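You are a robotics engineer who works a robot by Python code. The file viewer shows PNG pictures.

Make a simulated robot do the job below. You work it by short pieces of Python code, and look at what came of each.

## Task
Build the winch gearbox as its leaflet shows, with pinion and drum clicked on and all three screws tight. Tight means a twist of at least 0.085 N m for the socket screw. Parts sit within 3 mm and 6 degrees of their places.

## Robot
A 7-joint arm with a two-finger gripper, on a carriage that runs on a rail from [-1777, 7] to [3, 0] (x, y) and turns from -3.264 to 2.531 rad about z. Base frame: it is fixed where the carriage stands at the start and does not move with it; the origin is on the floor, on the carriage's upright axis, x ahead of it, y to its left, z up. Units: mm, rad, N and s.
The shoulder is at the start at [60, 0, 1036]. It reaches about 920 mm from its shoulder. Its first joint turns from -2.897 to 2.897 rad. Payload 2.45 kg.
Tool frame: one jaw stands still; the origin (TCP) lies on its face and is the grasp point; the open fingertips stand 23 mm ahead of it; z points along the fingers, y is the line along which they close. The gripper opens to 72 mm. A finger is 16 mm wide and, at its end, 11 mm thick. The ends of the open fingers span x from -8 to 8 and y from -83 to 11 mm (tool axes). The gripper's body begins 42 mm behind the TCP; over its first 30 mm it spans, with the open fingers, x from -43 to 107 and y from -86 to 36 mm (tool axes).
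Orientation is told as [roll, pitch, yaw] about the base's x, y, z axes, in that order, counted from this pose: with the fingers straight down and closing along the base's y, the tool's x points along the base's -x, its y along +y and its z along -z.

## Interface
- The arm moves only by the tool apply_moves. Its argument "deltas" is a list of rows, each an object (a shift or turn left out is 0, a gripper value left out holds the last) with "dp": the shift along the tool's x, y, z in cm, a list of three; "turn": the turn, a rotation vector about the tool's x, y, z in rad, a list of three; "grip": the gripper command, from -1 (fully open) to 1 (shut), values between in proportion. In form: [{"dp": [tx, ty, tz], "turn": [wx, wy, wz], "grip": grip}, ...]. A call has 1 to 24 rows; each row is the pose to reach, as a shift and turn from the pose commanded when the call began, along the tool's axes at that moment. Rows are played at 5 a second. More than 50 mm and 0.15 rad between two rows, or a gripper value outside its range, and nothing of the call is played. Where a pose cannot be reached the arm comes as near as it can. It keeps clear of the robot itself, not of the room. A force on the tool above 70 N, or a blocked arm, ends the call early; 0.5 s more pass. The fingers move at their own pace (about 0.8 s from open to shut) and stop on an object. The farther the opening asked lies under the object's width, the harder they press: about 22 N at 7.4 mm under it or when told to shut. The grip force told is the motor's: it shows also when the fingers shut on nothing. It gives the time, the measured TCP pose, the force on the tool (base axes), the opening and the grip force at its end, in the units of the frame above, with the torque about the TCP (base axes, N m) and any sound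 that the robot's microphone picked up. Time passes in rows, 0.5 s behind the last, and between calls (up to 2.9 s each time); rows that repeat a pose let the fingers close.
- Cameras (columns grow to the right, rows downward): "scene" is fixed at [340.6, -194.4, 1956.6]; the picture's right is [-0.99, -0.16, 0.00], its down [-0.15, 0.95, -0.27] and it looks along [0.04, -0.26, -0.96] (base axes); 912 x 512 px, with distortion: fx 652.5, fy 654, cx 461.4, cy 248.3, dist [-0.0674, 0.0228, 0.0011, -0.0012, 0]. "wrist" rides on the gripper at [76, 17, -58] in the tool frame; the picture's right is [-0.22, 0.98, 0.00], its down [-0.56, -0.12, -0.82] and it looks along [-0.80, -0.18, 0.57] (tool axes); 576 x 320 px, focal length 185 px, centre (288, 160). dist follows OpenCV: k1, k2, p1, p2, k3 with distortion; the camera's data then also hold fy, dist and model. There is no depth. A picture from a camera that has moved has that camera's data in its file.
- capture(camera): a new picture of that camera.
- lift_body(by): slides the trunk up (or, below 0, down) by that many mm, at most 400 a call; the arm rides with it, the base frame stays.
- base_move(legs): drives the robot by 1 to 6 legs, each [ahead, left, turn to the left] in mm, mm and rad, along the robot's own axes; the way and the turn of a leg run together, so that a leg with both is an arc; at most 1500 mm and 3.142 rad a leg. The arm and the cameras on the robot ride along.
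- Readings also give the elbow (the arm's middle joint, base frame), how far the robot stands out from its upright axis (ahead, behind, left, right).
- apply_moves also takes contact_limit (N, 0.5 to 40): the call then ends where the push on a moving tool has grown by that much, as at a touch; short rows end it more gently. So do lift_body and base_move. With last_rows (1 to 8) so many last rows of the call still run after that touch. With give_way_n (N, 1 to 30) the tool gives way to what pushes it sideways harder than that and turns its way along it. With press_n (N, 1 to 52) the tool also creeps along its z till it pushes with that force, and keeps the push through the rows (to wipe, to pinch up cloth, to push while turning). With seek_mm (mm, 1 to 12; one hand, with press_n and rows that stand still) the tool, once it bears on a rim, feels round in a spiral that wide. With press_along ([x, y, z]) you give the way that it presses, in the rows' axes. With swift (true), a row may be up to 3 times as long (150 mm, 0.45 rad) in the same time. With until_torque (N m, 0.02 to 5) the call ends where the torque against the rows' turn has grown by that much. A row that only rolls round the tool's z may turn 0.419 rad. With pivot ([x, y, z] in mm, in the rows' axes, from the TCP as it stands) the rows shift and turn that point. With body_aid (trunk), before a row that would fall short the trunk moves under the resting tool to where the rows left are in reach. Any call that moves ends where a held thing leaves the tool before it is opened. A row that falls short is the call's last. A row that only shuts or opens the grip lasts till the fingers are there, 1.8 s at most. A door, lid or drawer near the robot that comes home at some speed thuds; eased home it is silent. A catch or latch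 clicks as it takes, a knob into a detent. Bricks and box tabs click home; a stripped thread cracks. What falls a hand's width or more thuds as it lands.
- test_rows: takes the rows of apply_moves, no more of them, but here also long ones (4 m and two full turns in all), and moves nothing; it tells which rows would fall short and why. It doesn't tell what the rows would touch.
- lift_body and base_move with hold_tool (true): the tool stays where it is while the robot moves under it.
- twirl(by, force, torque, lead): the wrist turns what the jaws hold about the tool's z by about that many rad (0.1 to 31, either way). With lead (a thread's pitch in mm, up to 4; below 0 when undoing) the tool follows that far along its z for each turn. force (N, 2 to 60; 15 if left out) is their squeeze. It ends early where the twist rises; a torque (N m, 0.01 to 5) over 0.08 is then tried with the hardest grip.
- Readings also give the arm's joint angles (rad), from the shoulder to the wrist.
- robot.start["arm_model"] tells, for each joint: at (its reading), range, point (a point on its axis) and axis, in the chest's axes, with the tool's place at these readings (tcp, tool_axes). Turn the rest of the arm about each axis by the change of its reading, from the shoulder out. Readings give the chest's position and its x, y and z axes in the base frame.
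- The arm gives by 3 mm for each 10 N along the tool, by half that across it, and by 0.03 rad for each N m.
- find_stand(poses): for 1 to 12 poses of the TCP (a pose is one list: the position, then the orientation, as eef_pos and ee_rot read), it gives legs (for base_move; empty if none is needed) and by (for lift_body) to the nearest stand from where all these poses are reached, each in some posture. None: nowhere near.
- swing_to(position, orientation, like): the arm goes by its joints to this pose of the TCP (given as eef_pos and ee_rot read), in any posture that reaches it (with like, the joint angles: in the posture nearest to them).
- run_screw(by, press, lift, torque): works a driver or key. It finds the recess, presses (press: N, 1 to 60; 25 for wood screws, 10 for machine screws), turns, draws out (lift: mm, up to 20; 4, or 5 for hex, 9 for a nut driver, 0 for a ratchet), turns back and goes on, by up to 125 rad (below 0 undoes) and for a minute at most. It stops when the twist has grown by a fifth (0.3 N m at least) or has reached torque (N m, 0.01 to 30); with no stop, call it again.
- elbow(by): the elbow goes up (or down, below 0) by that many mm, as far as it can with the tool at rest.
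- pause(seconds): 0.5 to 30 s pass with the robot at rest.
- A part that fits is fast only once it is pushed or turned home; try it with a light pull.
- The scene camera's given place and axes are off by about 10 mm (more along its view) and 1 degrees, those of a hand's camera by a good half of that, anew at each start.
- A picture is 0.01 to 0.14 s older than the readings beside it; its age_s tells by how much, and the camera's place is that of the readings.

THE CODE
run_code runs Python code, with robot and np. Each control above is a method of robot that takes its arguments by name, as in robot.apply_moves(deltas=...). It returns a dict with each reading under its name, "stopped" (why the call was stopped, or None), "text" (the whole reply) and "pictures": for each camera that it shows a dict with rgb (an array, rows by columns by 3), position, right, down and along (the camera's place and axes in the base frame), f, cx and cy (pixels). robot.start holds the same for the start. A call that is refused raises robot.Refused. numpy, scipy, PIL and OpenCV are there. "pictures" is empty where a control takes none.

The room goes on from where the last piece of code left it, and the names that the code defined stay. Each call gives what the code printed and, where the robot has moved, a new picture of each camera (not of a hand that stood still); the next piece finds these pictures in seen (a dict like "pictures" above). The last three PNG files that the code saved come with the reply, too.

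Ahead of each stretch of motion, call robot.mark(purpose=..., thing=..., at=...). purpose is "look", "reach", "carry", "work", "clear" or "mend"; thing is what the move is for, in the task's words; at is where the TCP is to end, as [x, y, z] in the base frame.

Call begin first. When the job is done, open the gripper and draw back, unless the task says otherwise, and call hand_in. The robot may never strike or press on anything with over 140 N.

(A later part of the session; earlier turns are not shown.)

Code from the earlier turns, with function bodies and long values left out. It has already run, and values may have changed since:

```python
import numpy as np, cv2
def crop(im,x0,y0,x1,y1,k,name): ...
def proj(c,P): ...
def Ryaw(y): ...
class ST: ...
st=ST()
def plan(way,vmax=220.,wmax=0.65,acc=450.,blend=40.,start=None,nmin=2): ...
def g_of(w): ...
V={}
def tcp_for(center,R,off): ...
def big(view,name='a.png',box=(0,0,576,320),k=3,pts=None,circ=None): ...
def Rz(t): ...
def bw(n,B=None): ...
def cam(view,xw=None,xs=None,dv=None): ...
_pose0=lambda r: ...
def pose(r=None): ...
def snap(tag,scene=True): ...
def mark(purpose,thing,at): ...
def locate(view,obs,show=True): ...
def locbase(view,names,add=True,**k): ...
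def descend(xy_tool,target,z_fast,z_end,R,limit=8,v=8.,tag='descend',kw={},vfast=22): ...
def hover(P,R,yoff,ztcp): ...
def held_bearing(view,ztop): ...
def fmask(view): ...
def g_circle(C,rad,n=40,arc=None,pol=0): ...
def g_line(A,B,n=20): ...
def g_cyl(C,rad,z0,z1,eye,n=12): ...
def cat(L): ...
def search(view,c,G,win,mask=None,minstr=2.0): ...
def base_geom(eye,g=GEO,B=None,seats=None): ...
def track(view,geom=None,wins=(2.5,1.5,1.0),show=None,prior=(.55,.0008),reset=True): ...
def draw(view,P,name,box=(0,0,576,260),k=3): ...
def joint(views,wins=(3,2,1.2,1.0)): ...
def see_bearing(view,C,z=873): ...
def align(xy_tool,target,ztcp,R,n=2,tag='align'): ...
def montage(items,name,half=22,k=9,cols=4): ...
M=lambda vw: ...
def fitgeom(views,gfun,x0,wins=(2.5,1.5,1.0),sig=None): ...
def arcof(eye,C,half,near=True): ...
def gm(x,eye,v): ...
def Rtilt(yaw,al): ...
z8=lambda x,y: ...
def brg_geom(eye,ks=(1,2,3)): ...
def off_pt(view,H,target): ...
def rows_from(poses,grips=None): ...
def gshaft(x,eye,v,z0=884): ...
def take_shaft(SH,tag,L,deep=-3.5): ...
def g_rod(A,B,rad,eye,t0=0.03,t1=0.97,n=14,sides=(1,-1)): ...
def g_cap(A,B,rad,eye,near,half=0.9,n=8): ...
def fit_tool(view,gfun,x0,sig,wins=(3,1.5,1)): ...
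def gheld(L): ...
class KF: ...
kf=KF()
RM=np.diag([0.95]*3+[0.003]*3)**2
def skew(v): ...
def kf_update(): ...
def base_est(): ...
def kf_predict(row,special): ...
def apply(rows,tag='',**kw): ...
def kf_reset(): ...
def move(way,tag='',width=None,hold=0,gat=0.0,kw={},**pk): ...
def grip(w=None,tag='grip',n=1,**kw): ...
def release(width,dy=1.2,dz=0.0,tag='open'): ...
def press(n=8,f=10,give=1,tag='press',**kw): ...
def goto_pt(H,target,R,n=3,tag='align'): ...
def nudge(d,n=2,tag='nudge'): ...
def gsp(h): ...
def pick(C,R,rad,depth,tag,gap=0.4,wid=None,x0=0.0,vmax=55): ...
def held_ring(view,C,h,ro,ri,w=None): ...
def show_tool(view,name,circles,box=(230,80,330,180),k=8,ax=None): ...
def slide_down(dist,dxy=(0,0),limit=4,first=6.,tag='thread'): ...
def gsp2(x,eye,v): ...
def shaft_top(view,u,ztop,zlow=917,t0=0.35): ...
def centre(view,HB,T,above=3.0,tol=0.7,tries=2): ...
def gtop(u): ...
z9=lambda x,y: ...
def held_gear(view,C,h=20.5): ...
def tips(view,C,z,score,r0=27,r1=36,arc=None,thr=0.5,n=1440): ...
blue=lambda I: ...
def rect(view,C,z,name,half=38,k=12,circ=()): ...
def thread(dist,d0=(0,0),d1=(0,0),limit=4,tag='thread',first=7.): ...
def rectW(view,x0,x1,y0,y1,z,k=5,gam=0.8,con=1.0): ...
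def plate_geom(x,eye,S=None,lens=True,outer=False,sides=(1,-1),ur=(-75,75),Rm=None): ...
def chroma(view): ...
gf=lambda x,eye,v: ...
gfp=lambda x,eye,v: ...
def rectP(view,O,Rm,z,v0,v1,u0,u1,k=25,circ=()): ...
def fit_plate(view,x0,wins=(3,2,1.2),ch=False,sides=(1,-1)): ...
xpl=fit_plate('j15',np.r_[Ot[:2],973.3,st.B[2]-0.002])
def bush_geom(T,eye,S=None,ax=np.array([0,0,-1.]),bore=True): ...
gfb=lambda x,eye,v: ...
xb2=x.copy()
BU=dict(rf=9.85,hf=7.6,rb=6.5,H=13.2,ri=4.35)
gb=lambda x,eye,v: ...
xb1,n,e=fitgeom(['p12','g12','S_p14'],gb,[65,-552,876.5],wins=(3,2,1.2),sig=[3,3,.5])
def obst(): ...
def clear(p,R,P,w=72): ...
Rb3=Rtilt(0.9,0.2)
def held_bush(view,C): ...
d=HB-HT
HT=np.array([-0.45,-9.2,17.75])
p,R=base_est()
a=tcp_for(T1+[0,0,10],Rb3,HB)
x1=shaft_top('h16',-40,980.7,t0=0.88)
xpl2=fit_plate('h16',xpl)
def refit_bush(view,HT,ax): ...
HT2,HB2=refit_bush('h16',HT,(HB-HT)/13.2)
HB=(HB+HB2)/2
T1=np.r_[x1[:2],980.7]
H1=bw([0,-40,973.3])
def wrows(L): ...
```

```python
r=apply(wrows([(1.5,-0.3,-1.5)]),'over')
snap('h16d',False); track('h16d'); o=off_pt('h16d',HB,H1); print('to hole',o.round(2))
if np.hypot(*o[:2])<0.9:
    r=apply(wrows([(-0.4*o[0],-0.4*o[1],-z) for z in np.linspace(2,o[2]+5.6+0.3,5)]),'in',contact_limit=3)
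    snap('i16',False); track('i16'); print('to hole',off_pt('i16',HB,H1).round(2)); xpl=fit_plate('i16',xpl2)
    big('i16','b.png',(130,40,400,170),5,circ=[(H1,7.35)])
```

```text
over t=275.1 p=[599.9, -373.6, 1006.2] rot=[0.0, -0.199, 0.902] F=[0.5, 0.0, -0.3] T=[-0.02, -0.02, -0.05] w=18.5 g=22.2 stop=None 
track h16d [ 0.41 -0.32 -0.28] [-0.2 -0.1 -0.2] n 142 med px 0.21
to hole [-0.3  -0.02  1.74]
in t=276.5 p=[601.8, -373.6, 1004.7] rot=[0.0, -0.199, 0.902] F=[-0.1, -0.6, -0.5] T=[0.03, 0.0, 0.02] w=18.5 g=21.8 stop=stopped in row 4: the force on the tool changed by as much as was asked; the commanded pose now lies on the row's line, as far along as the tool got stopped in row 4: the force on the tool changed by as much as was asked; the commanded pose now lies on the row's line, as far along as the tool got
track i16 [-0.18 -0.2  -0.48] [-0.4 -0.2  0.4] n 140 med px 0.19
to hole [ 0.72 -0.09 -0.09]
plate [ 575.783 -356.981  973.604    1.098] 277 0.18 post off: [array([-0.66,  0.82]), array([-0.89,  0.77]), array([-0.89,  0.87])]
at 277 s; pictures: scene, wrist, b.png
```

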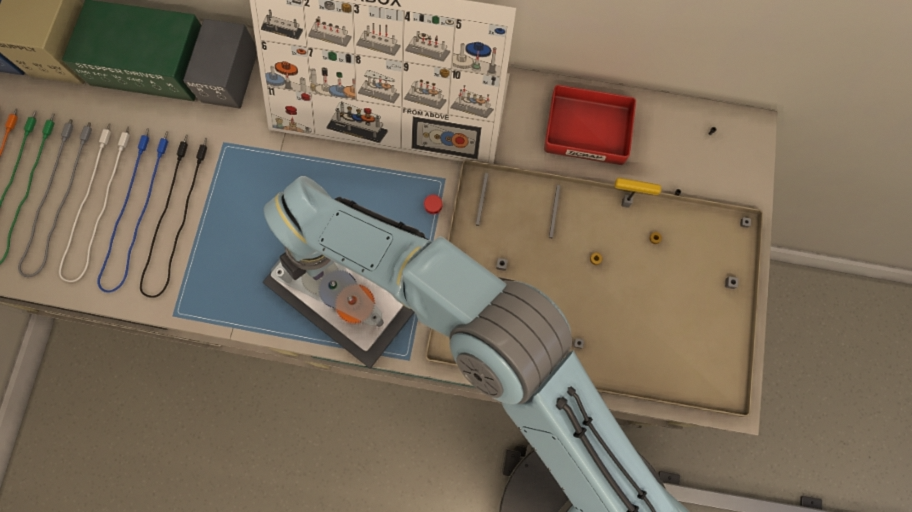

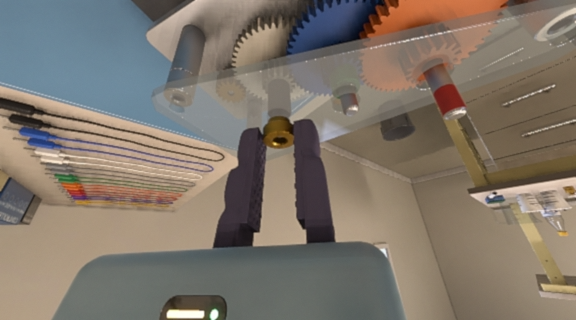

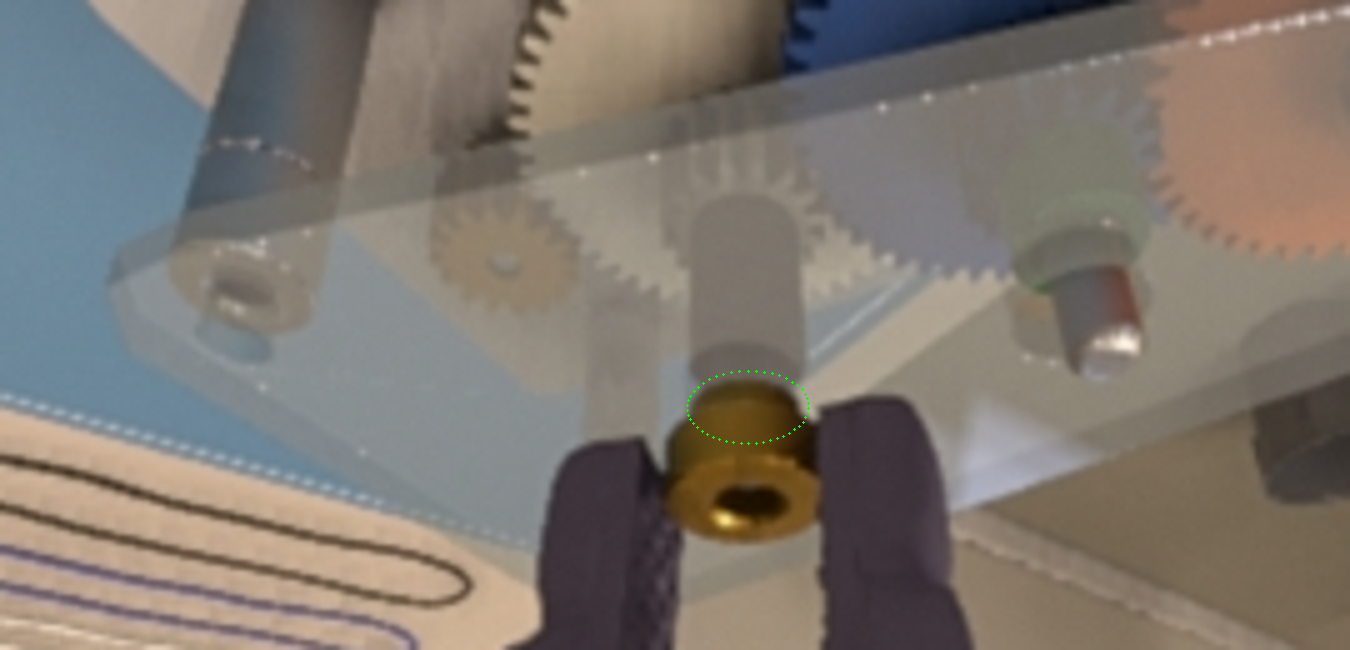

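```python
mark('work','bushing',tcp_for(bw([0,-40,967.7]),Rb3,HB))
dn=[float(q) for q in base_est()[1].T@[0,0,-1.]]
r=apply(wrows([(-0.7,0,0)]*7),'press',press_n=8,press_along=dn)
snap('i16b',False); track('i16b'); print('to hole',off_pt('i16b',HB,H1).round(2)); xpl=fit_plate('i16b',xpl)
HT3,HB3=refit_bush('i16b',HT2,(HB2-HT2)/13.2)
big('i16b','b.png',(130,40,400,170),5,circ=[(H1,7.35)])
```

```text
press t=278.1 p=[600.3, -374.2, 998.3] rot=[-0.005, -0.201, 0.903] F=[1.5, -0.2, 8.2] T=[-0.01, -0.05, 0.01] w=18.5 g=21.6 stop=None mean force: [1.07, 0.03, 6.81]
track i16b [0.44 0.32 0.52] [-0.1  0.2 -0.3] n 124 med px 0.2
to hole [ 1.05 -0.16 -4.67]
plate [ 576.124 -357.025  973.356    1.097] 263 0.19 post off: [array([-0.87,  1.14]), array([-0.92,  1.13]), array([-0.92,  1.16])]
bush [ 0.924 -9.314 17.739 -0.055  0.012] 35 0.19
at 278 s; pictures: scene, wrist, b.png
```

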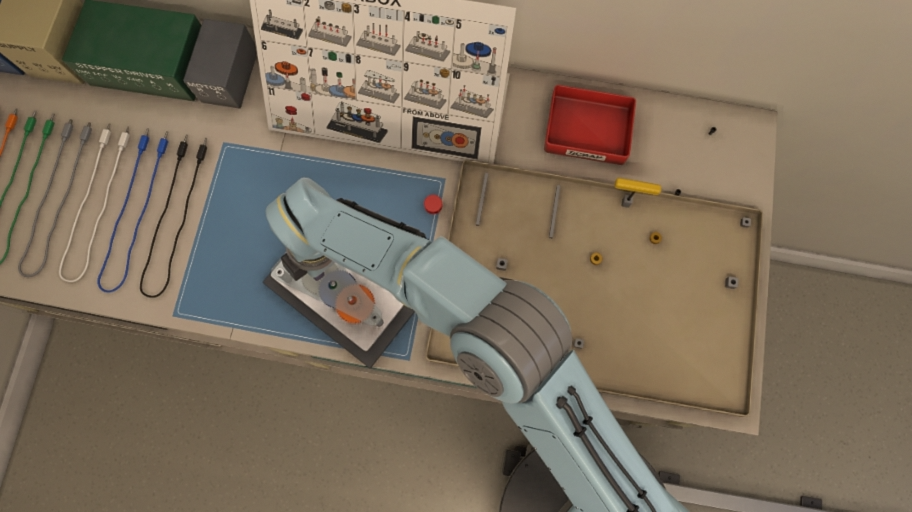

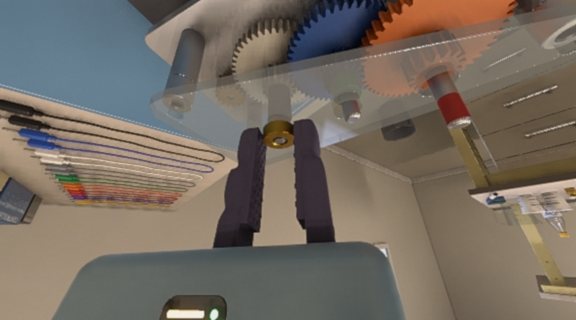

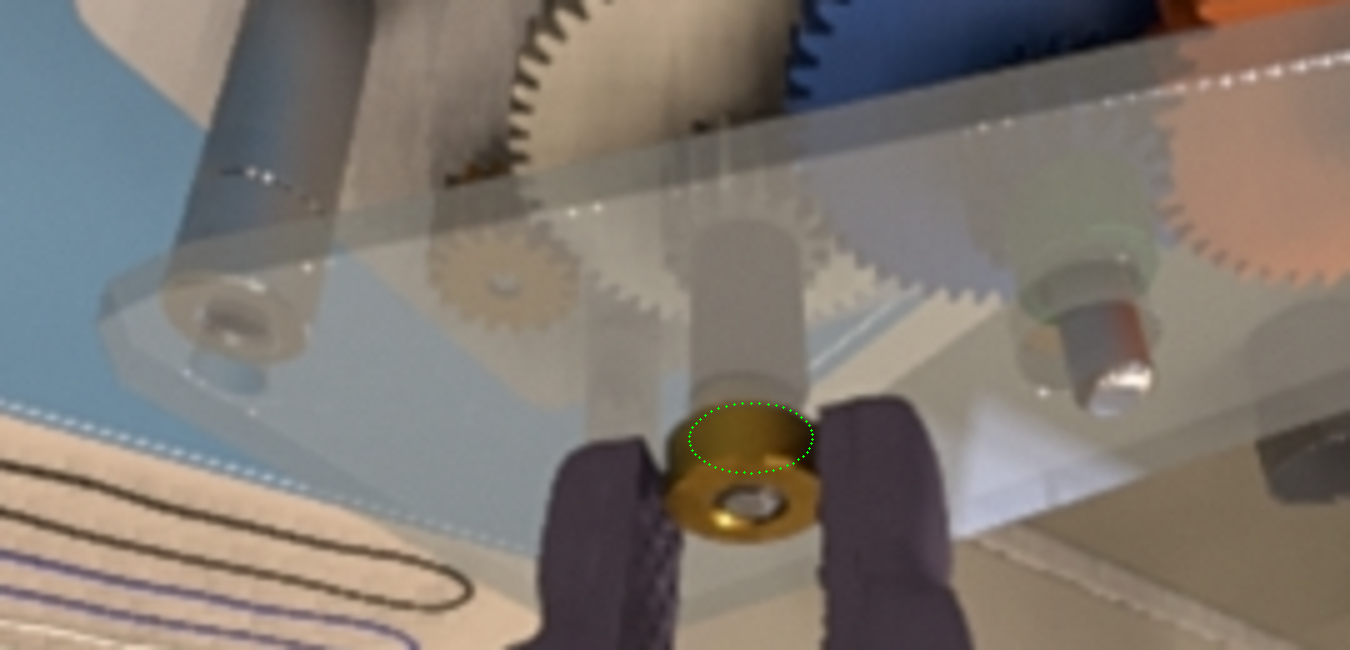

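```python
r=apply(wrows([(0,0,2.6),(-0.8,-0.1,3.0)]),'ease')
snap('i16c',False); track('i16c'); print('to hole',off_pt('i16c',HB,H1).round(2)); xpl=fit_plate('i16c',np.r_[575.2,-357.2,973.4,1.097])
big('i16c','b.png',(130,40,400,170),5,circ=[(H1,7.35)])
```

```text
ease t=278.6 p=[601.4, -374.1, 999.1] rot=[-0.001, -0.2, 0.904] F=[0.9, -0.7, 2.5] T=[0.03, -0.02, -0.02] w=18.5 g=21.9 stop=None 
track i16c [ 0.2  -0.12 -0.17] [-0.2 -0.1  0.1] n 129 med px 0.19
to hole [ 0.3  -0.36 -4.56]
plate [ 575.739 -357.098  973.474    1.097] 256 0.16 post off: [array([-0.61,  0.84]), array([-0.7 ,  0.82]), array([-0.7 ,  0.86])]
at 279 s; pictures: scene, wrist, b.png
```

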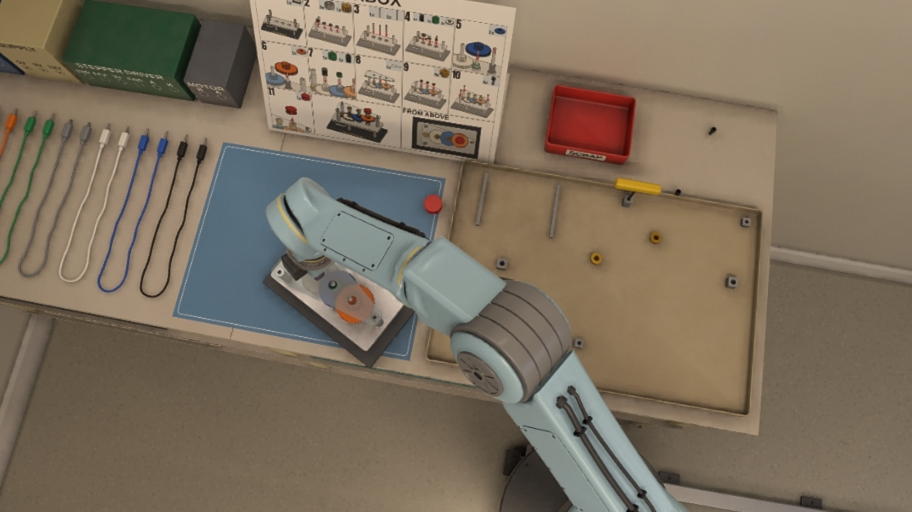

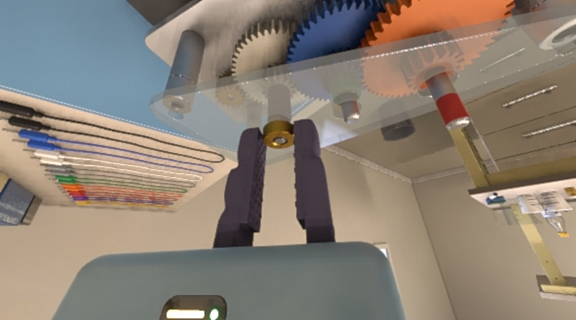

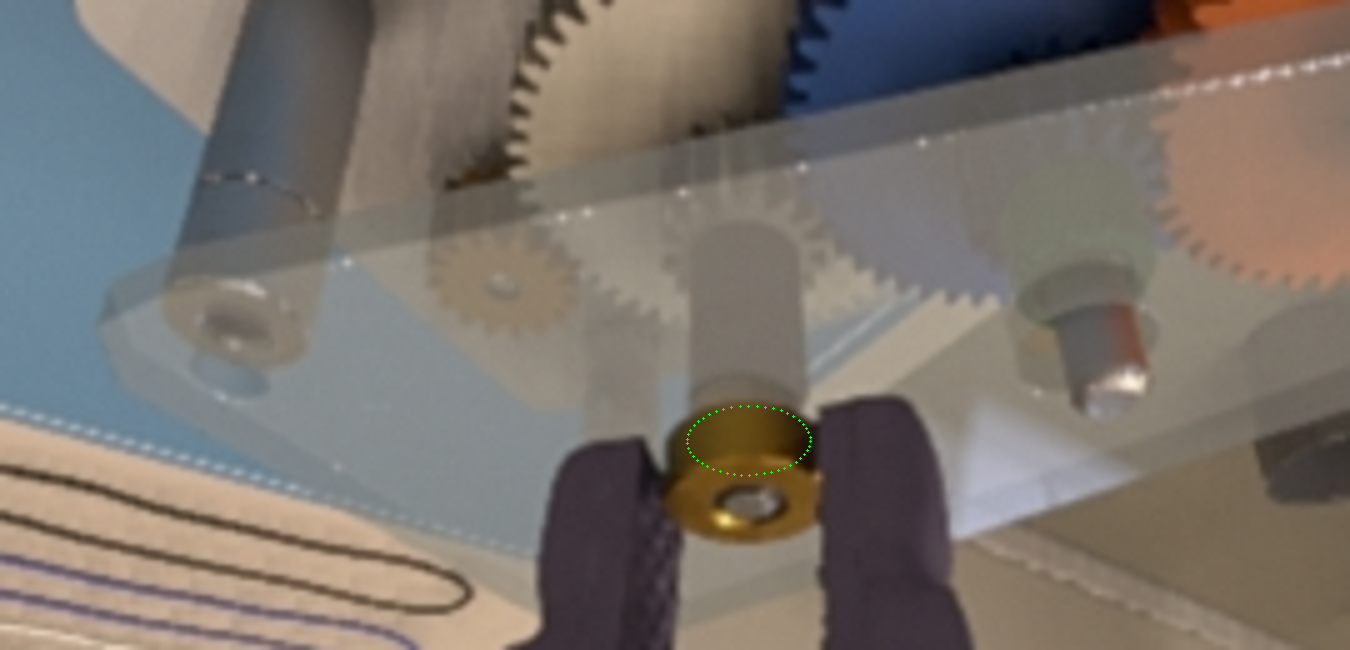

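```python
p,R=base_est(); mark('clear','bushing',p+[0,0,35])
L=wrows([(-0.7,0,1.2),(-0.7,0,1.2),(-0.7,0,1.2),np.array([-0.7,0,3.0])+R@[0,2,0]]); L[2]['grip']=g_of(26)
apply(L,'open'); snap('j16',False); track('j16'); xpl=fit_plate('j16',np.r_[575.0,-357.2,973.4,1.097])
Rs=Ryaw(-0.9); hv=hover(xb2,Rs,-13,876.4+23+18); p,R=base_est()
mark('reach','bushing',hv)
r=move([(p+[0,0,35],R),(np.r_[hv[:2]+[230,45],1030],Ryaw(-0.2)),(np.r_[hv[:2],985],Rs),(hv,Rs)],'tobush',width=29,gat=0.4,blend=25)
snap('p17')
xb,n,e=fitgeom(['p17'],gb,xb2[:3],wins=(3,2,1.2),sig=[3,3,0.4]); print(xb.round(2),n,e)
draw('p17',gb(xb,cam('p17')['position'],0)[0],'b.png',(220,60,340,170),7)
crop(V['p17']['s']['rgb'],255,210,435,375,6,'a.png')
```

```text
open t=280.0 p=[598.4, -372.2, 1001.4] rot=[0.001, -0.2, 0.904] F=[0.1, 0.4, 0.7] T=[-0.02, 0.02, 0.01] w=25.5 g=0.1 stop=None 
track j16 [ 0.13 -0.36 -0.15] [-0.2  0.1 -0.2] n 136 med px 0.22
plate [ 574.225 -356.793  973.484    1.098] 277 0.18 post off: [array([-0.15, -0.65]), array([-0.32, -0.69]), array([-0.32, -0.61])]
tobush t=284.2 p=[172.1, -486.4, 917.6] rot=[-0.002, -0.003, -0.9] F=[0.1, -0.3, 0.0] T=[0.0, 0.02, 0.0] w=28.6 g=0.1 stop=None 
[ 162.57 -496.03  876.53] 65 0.25
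at 284 s; pictures: scene, wrist, b.png, a.png
```

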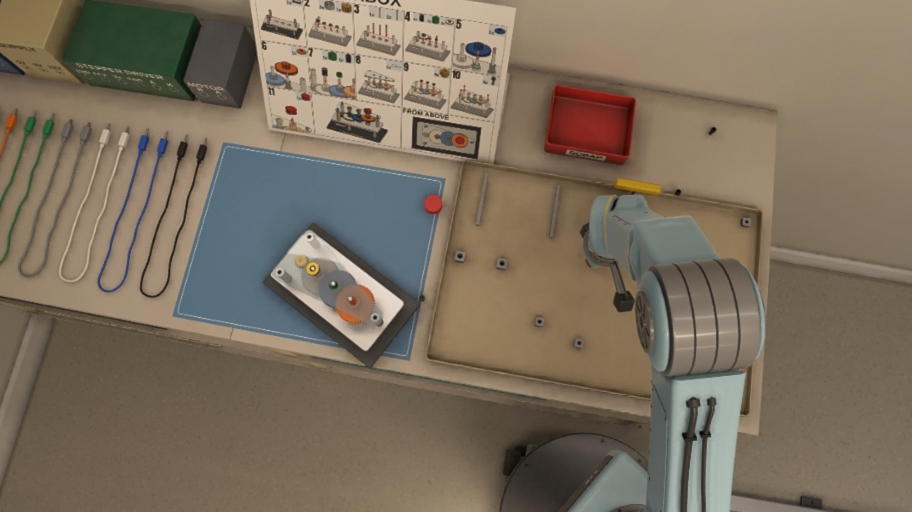

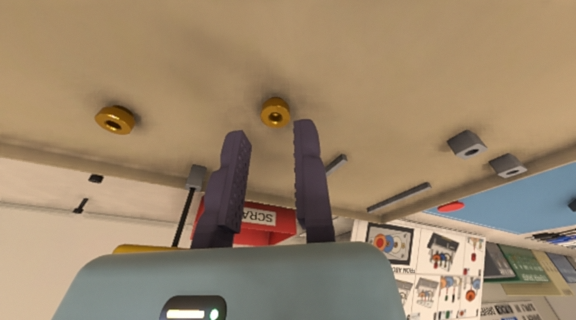

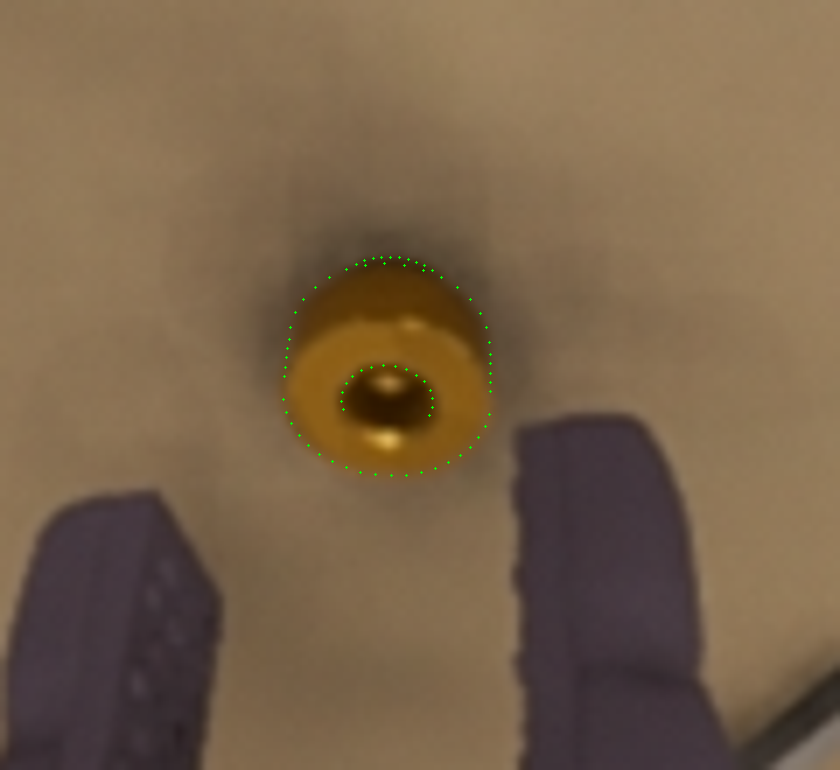

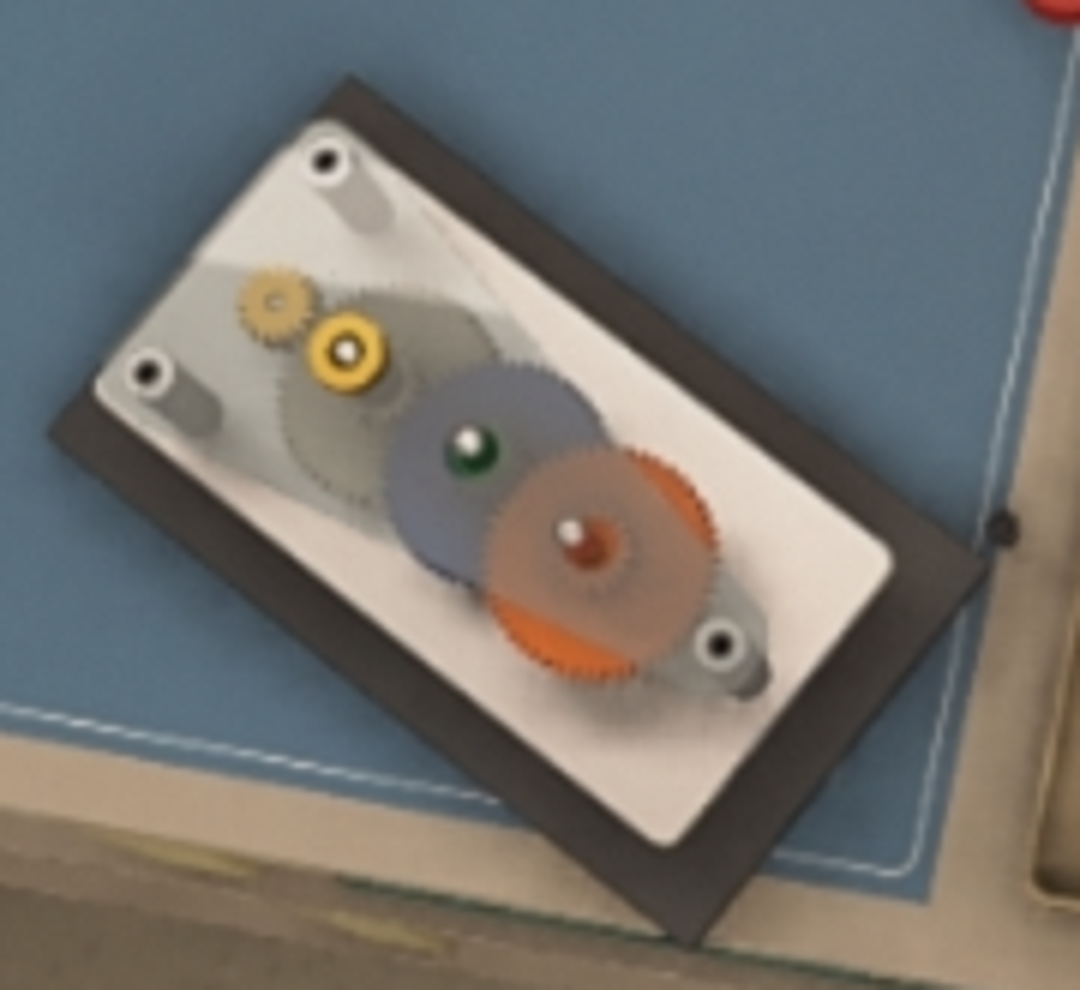

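```python
mark('reach','bushing',tcp_for(xb-[0,0,5.8],Rs,[0,-10.3,23]))
pick(xb,Rs,9.9,5.8,'g17')
HT,HB=held_bush('g17',xb)
T2=bw([-0.5,0,980.7]); p,R=base_est()
if abs(HT[0])<4 and 17.5<st.r['width']<20:
    a=tcp_for(T2+[0,0,9],Rs,HB); mark('carry','bushing',tcp_for(bw([0,0,967.7]),Rs,HB))
    r=move([(np.r_[p[:2],955],Rs),(np.r_[p[:2]+[150,55],1040],Rs),(np.r_[a[:2],1040],Rs),(a,Rs)],'carry',blend=25)
    snap('h17',False); track('h17'); x1=shaft_top('h17',0,980.7,t0=0.88)
    HT2,HB2=refit_bush('h17',HT,(HB-HT)/13.2); print(HB.round(2),HB2.round(2))
    xpl=fit_plate('h17',xpl); H2=xpl[:3].copy()
    print('to shaft',off_pt('h17',HB,x1).round(2),'to hole',off_pt('h17',HB,H2).round(2))
    big('h17','b.png',(200,40,360,170),7,circ=[(x1,4),(H2,7.35)])
    show_tool('h17','a.png',[(HT2,BU['rf']),(HT2,BU['ri']),(HB2,BU['rb'])])
```

```text
down t=285.2 p=[170.7, -488.6, 894.1] rot=[0.0, -0.003, -0.9] F=[-1.5, 0.3, -0.1] T=[-0.01, 0.01, -0.02] w=28.6 g=0.1 stop=None 
grip t=285.7 p=[170.7, -488.6, 894.1] rot=[0.0, -0.002, -0.9] F=[0.4, -0.8, 0.2] T=[0.0, 0.02, 0.02] w=18.9 g=22.0 stop=None mean force: [0.08, -0.43, 0.07]
prior [ -1.25 -10.89  17.99] held top [-1.25 -9.4  18.09] 36 0.13
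carry t=289.1 p=[582.5, -355.9, 1020.1] rot=[-0.002, -0.002, -0.9] F=[0.6, -0.1, -0.8] T=[0.02, -0.01, 0.0] w=18.3 g=21.9 stop=None 
track h17 [ 0.72 -0.01  1.23] [-0.  -0.2  0.2] n 108 med px 0.18
shaft top off [-0.88 -0.38  0.05] 38 0.19
bush [-1.509 -9.149 18.123  0.02  -0.004] 41 0.09
[-1.23 -9.39 31.29] [-1.22 -9.19 31.32]
plate [ 574.576 -356.546  973.258    1.095] 215 0.17 post off: [array([-0.77, -0.45]), array([-0.46, -0.39]), array([-0.46, -0.52])]
to shaft [ 2.04 -4.7   8.87] to hole [ 1.28 -5.83 16.36]
at 289 s; pictures: scene, wrist, b.png, a.png
```

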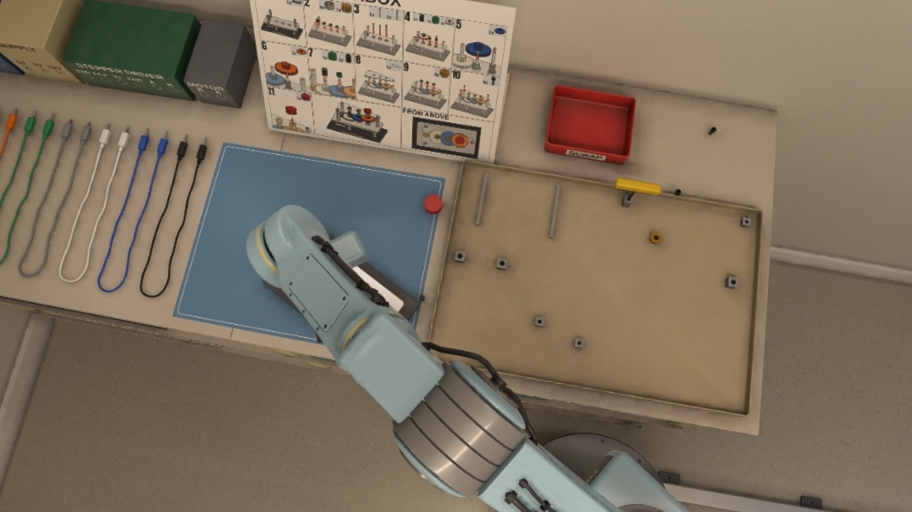

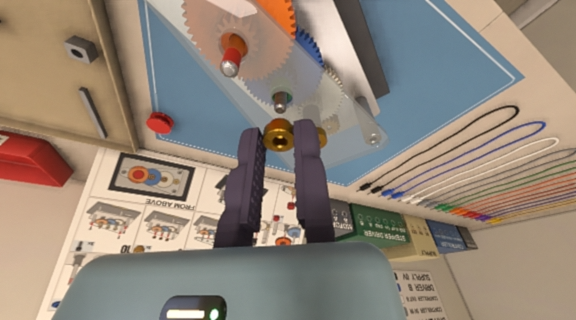

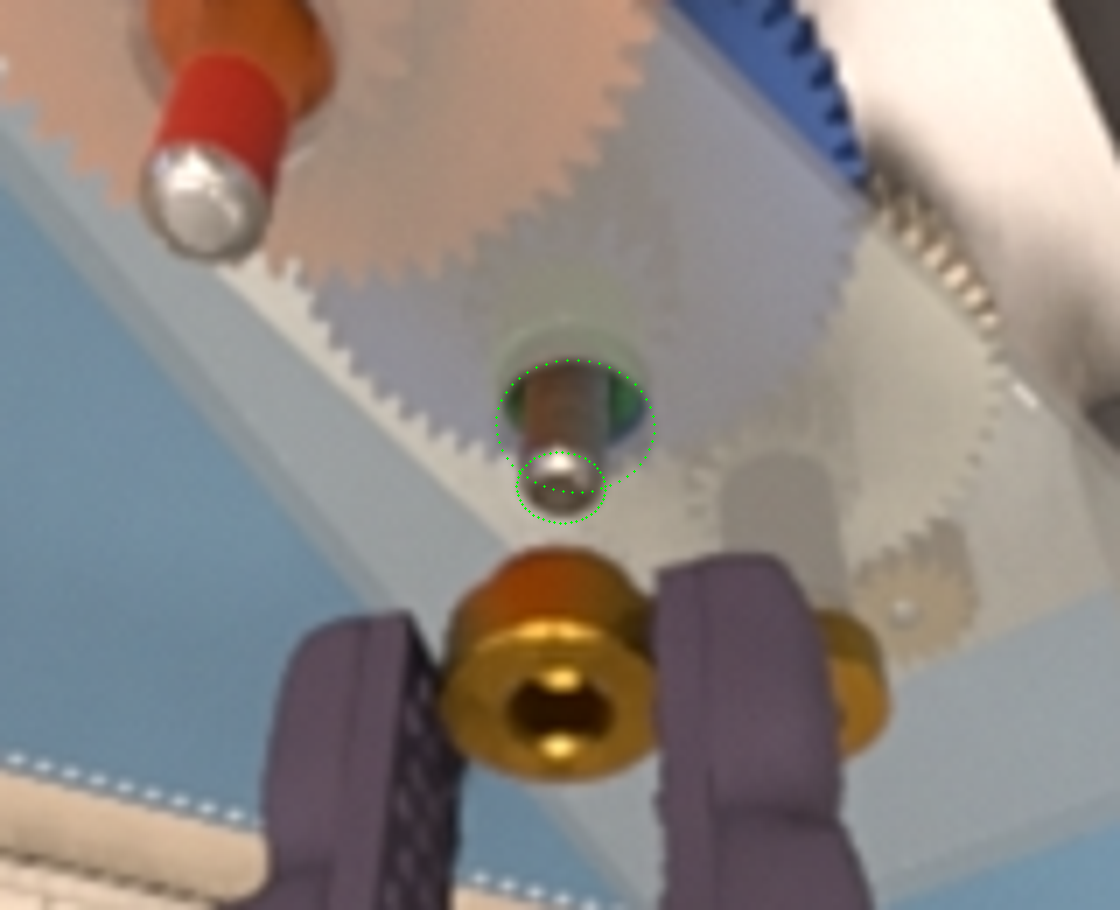

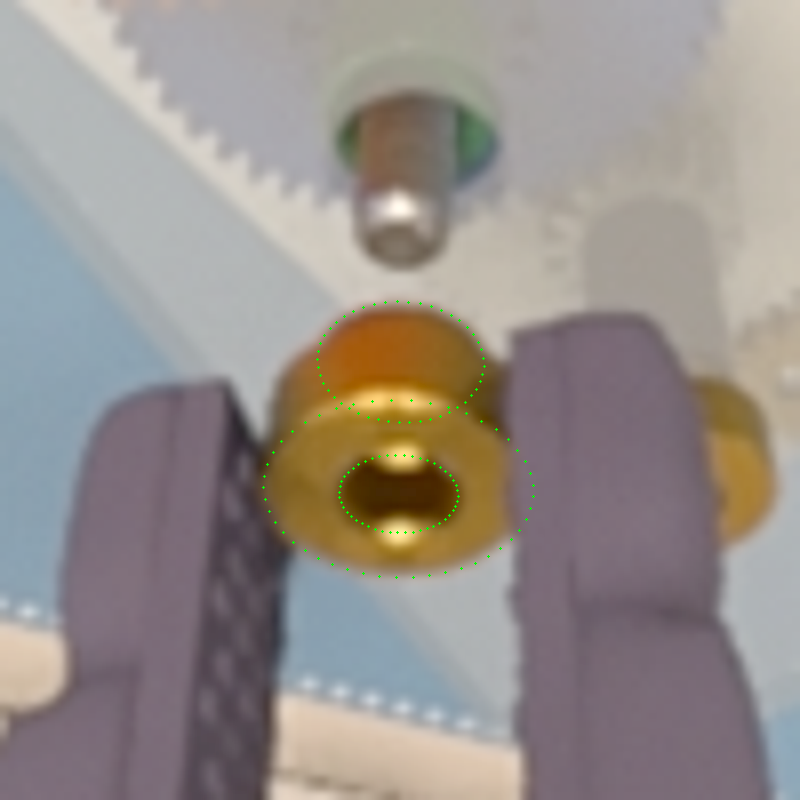

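```python
HB=HB2.copy()
def koff(H,T):
    p,R=base_est(); pv,Rv=pose(); return p+Rv@H-T
print(np.sqrt(np.diag(RM)),np.sqrt(np.diag(kf.P)).round(4),V['h17']['p'])
T2=np.r_[x1[:2],980.7]; aim=T2*0.7+0.3*bw([0,0,980.7])
k=koff(HB,aim); o=off_pt('h17',HB,aim); print(k.round(2),o.round(2))
d=-(0.75*k+0.25*o); d[2]+=3.2
nudge(d,n=3); snap('h17b',False); track('h17b'); print('to shaft',off_pt('h17b',HB,T2).round(2),'kf',koff(HB,T2).round(2),'to hole',off_pt('h17b',HB,H2).round(2))
```

```text
[0.95  0.95  0.95  0.003 0.003 0.003] [1.19  1.257 1.261 0.001 0.001 0.001] [ 581.702 -355.485 1019.665]
[ 1.42 -2.99  8.92] [ 1.92 -4.67  8.89]
nudge t=290.0 p=[579.2, -351.9, 1014.2] rot=[-0.003, 0.0, -0.899] F=[0.4, -0.5, -0.3] T=[0.01, 0.02, -0.02] w=18.3 g=21.8 stop=None 
track h17b [0.46 0.11 0.83] [-0.1 -0.2  0.2] n 110 med px 0.15
to shaft [-0.53 -0.5   3.09] kf [-0.14  0.15  3.16] to hole [-1.29 -1.64 10.53]
at 290 s; pictures: scene, wrist
```

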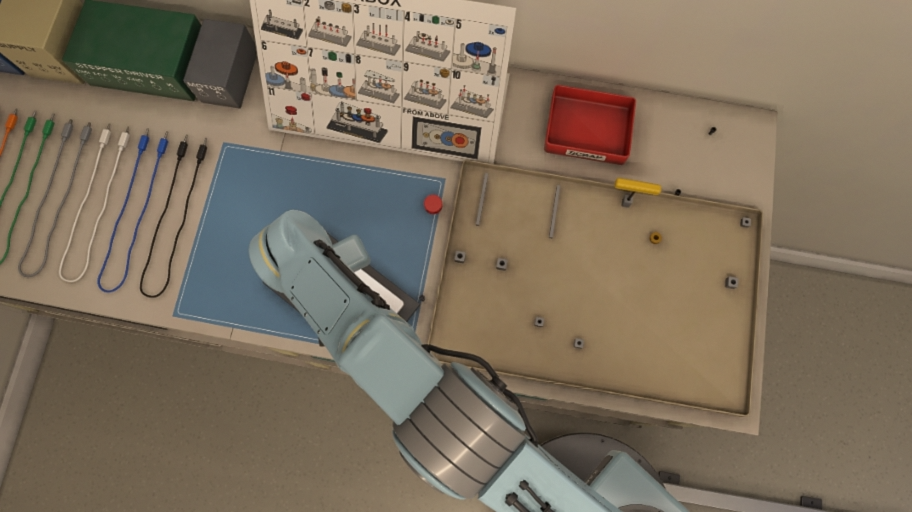

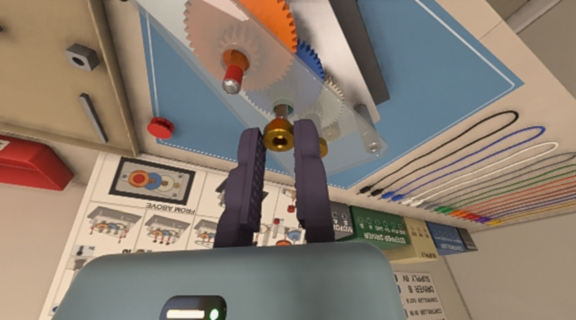

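```python
r=apply(wrows([(0.3,0.2,-1),(0.3,0.2,-3),(0.3,0.2,-5.5),(1.0,1.0,-7.5),(1.0,1.0,-8.8)]),'on',contact_limit=3)
snap('h17c',False); track('h17c'); o=off_pt('h17c',HB,H2); print('to hole',o.round(2),'kf',koff(HB,H2).round(2))
if not r['stopped'] and np.hypot(*o[:2])<1.3:
    mark('work','bushing',tcp_for(bw([0,0,967.7]),Rs,HB))
    k=koff(HB,(H2+bw([0,0,973.3]))/2)
    r=apply(wrows([(-0.6*k[0],-0.6*k[1],0)]*7),'press',press_n=6)
    snap('i17',False); track('i17'); print('to hole',off_pt('i17',HB,H2).round(2)); xpl=fit_plate('i17',xpl)
    big('i17','b.png',(130,20,420,190),5,circ=[(H2,7.35)])
```

```text
on t=291.1 p=[580.7, -349.5, 1006.5] rot=[0.0, -0.001, -0.902] F=[0.2, -0.5, -0.4] T=[0.0, -0.01, -0.01] w=18.3 g=21.6 stop=None 
track h17c [ 0.16 -0.1   0.35] [-0.  -0.   0.2] n 110 med px 0.19
to hole [ 0.21 -0.02  2.31] kf [0.15 0.02 1.95]
press t=292.7 p=[581.3, -350.2, 999.3] rot=[0.0, -0.003, -0.902] F=[-0.7, 0.5, 6.4] T=[-0.02, 0.02, -0.03] w=18.3 g=21.7 stop=None mean force: [-0.52, 0.15, 3.43]
track i17 [ 0.28 -0.08 -0.06] [-0.1  0.1  0.3] n 106 med px 0.2
to hole [ 0.31 -0.33 -5.37]
plate [ 574.677 -356.751  973.174    1.094] 202 0.22 post off: [array([-0.68, -0.27]), array([-0.28, -0.18]), array([-0.28, -0.36])]
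at 293 s; pictures: scene, wrist, b.png
```

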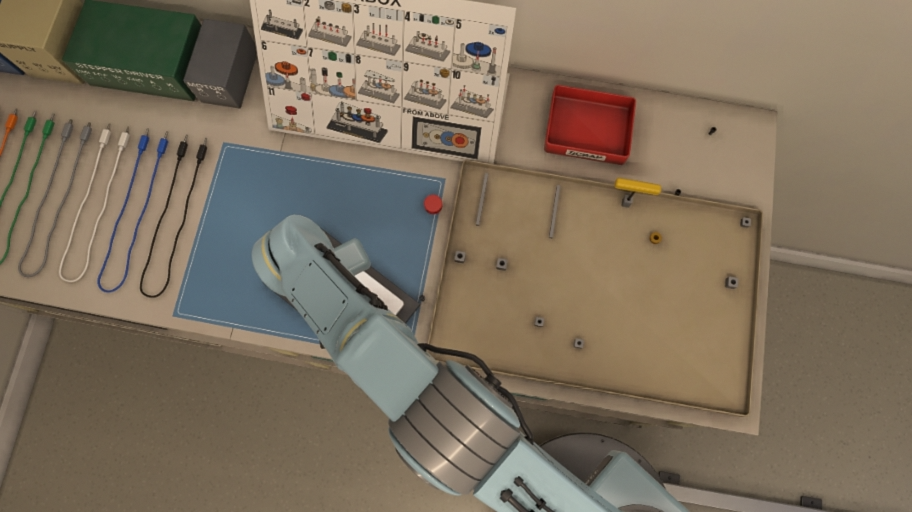

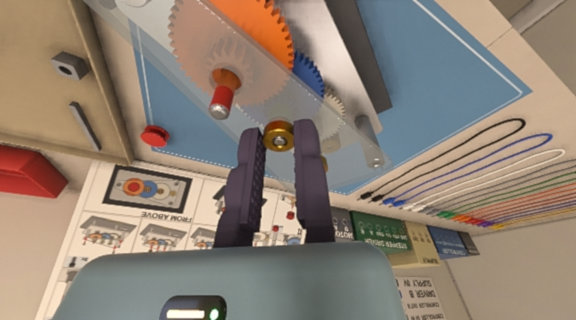

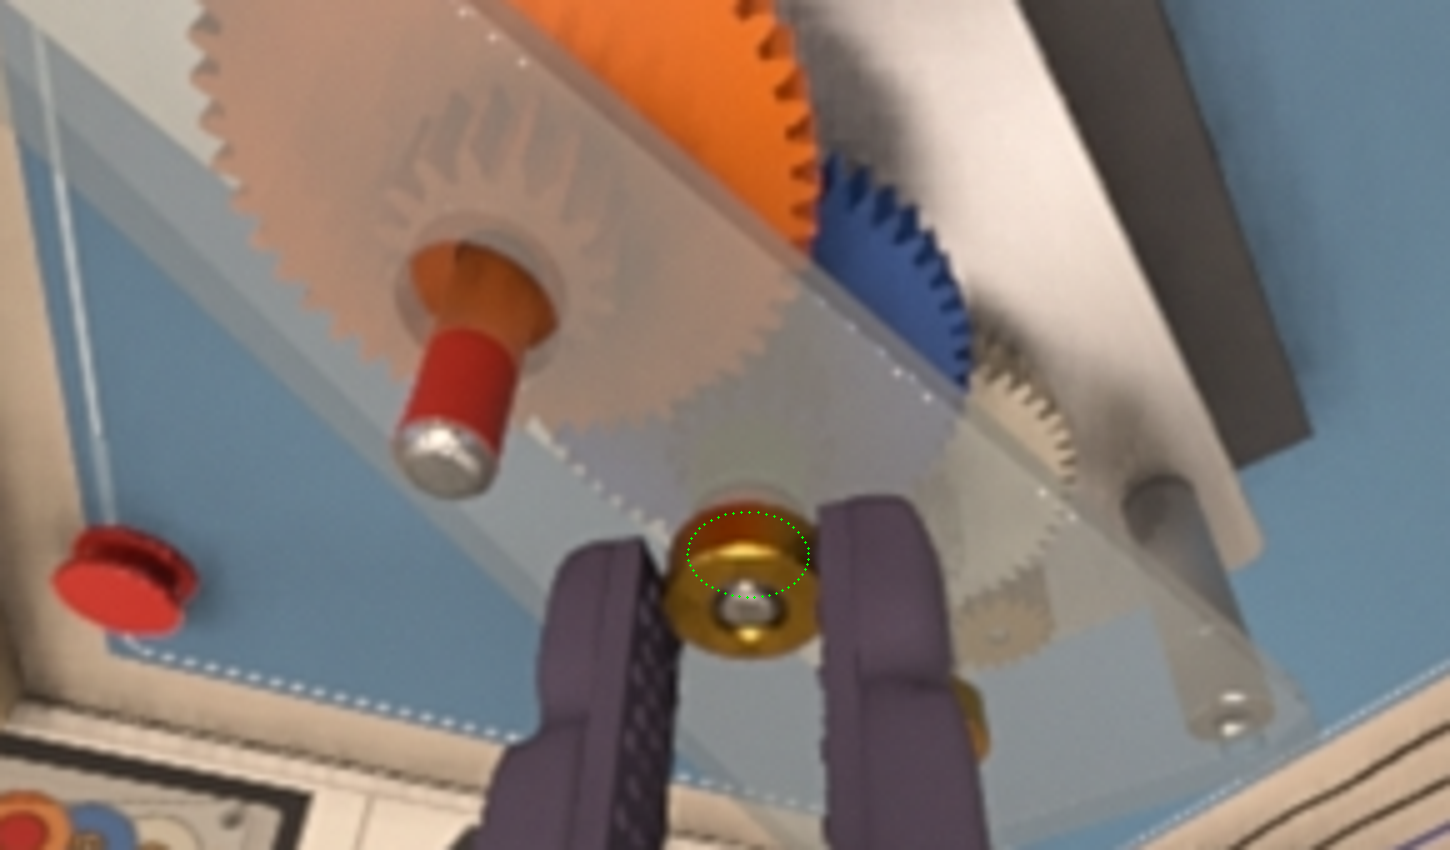

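```python
K0=np.array([121.3,-610,950.5])
def visible(v,P,m=8):
    c=cam(v)
    if (P-c['position'])@c['along']<20: return False
    u,w=proj(c,P)[0]
    return m<u<576-m and m<w<320-m and not fmask(v)[int(w),int(u)]
vk=sorted([(np.linalg.norm(cam(v)['position']-K0).round(),v) for v in V if not v.endswith('C') and visible(v,K0) and visible(v,K0-[0,0,50])]); print(vk)
montage([(v,K0-[0,0,30]) for d,v in vk[:7]]+[('S_p11',K0-[0,0,20])],'a.png',half=48,k=4)
```

```text
[(np.float64(333.0), 'v1'), (np.float64(390.0), 'p5'), (np.float64(421.0), 'g3'), (np.float64(423.0), 'p3'), (np.float64(554.0), 'h8b'), (np.float64(556.0), 'h12'), (np.float64(558.0), 'h12b'), (np.float64(560.0), 'h8'), (np.float64(573.0), 'h7b'), (np.float64(582.0), 'h7'), (np.float64(597.0), 'h6'), (np.float64(601.0), 'i9b'), (np.float64(602.0), 'h9b'), (np.float64(602.0), 'h9bb'), (np.float64(602.0), 'i9'), (np.float64(608.0), 'h9'), (np.float64(619.0), 'h5')]
at 293 s; pictures: a.png
```

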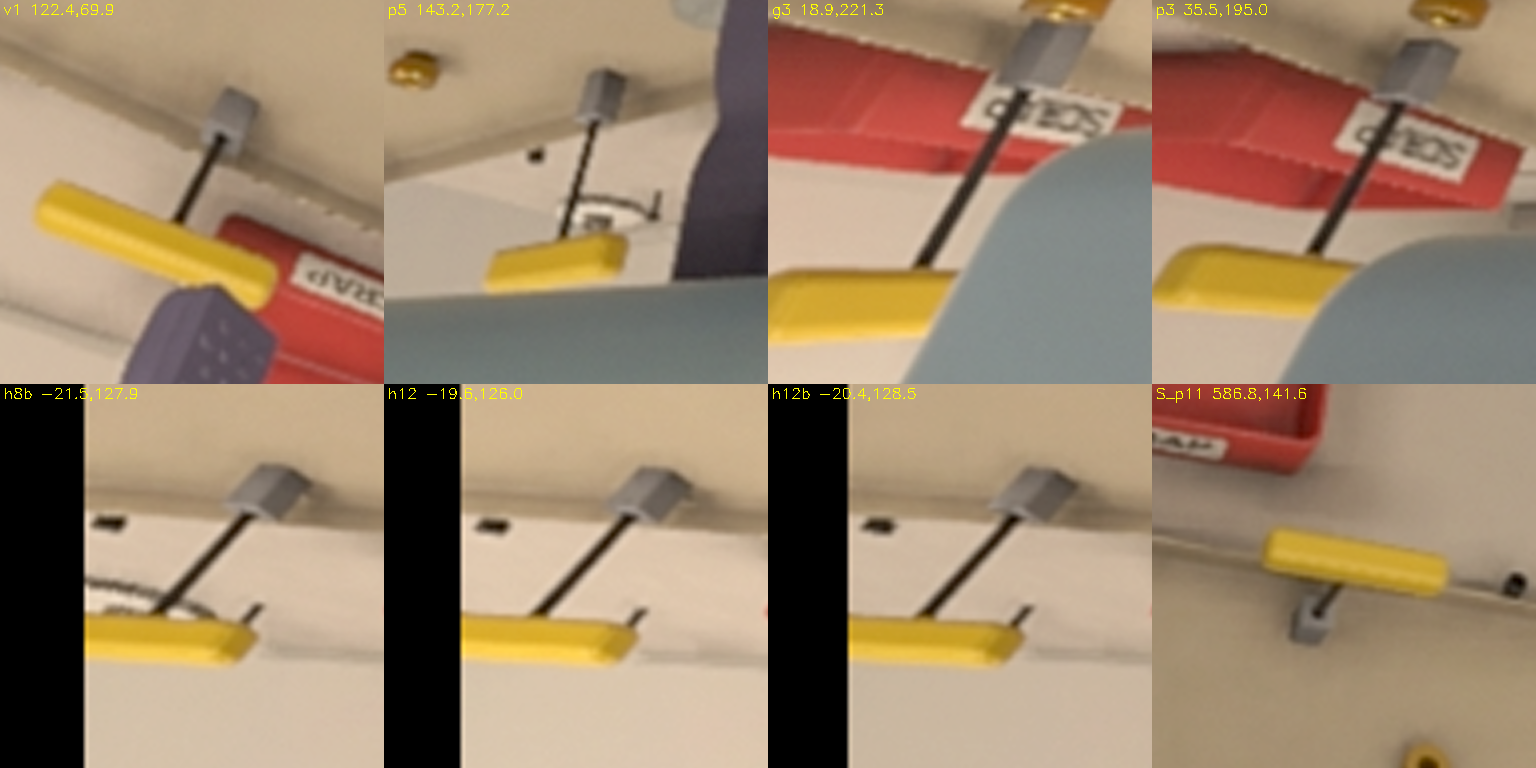

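```python
p,R=base_est(); mark('clear','bushing',p+[0,0,35])
release(26,2.0,4.0)
Rs=Rtilt(-1.1,0.12); hv=tcp_for(xb1+[0,0,18],Rs,[0,-13,23]); p,R=base_est()
KEY=np.array([[x_,y_,z_] for x_ in np.linspace(84,159,16) for y_ in(-618,-602) for z_ in(942,959)]+[[122,-609,z_] for z_ in range(880,945,5)])
way=[(p+[0,0,36],R),(np.r_[hv[:2]+[250,110],1035],Rs),(np.r_[hv[:2]+[-2,10],1000],Rs),(hv,Rs)]
print(min(min(clear(q,Rq_,KEY,29).values()) for q,Rq_ in plan(way,start=base_est(),blend=25)), clear(tcp_for(xb1-[0,0,5.3],Rs,[0,-10.3,23]),Rs,KEY,29))
mark('reach','bushing',hv)
r=move(way,'tobush',width=29,gat=0.4,blend=25)
snap('p18')
xb,n,e=fitgeom(['p18'],gb,np.r_[xb1[:2],876.5],wins=(3,2,1.2),sig=[3,3,0.4]); print(xb.round(2),n,e)
draw('p18',gb(xb,cam('p18')['position'],0)[0],'b.png',(160,60,420,260),5)
```

```text
open t=293.6 p=[582.0, -347.9, 1000.5] rot=[0.0, -0.003, -0.902] F=[0.6, 0.1, 0.5] T=[0.04, -0.01, 0.03] w=25.7 g=0.0 stop=None 
19.4 {'body': np.float64(18.8), 'back': np.float64(25.0), 'fing': np.float64(54.5)}
tobush t=297.7 p=[74.9, -541.9, 918.5] rot=[-0.003, -0.116, -1.098] F=[-1.2, 1.0, -0.2] T=[-0.01, -0.01, 0.0] w=28.6 g=0.1 stop=None 
[  63.56 -550.76  876.38] 63 0.11
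at 298 s; pictures: scene, wrist, b.png
```

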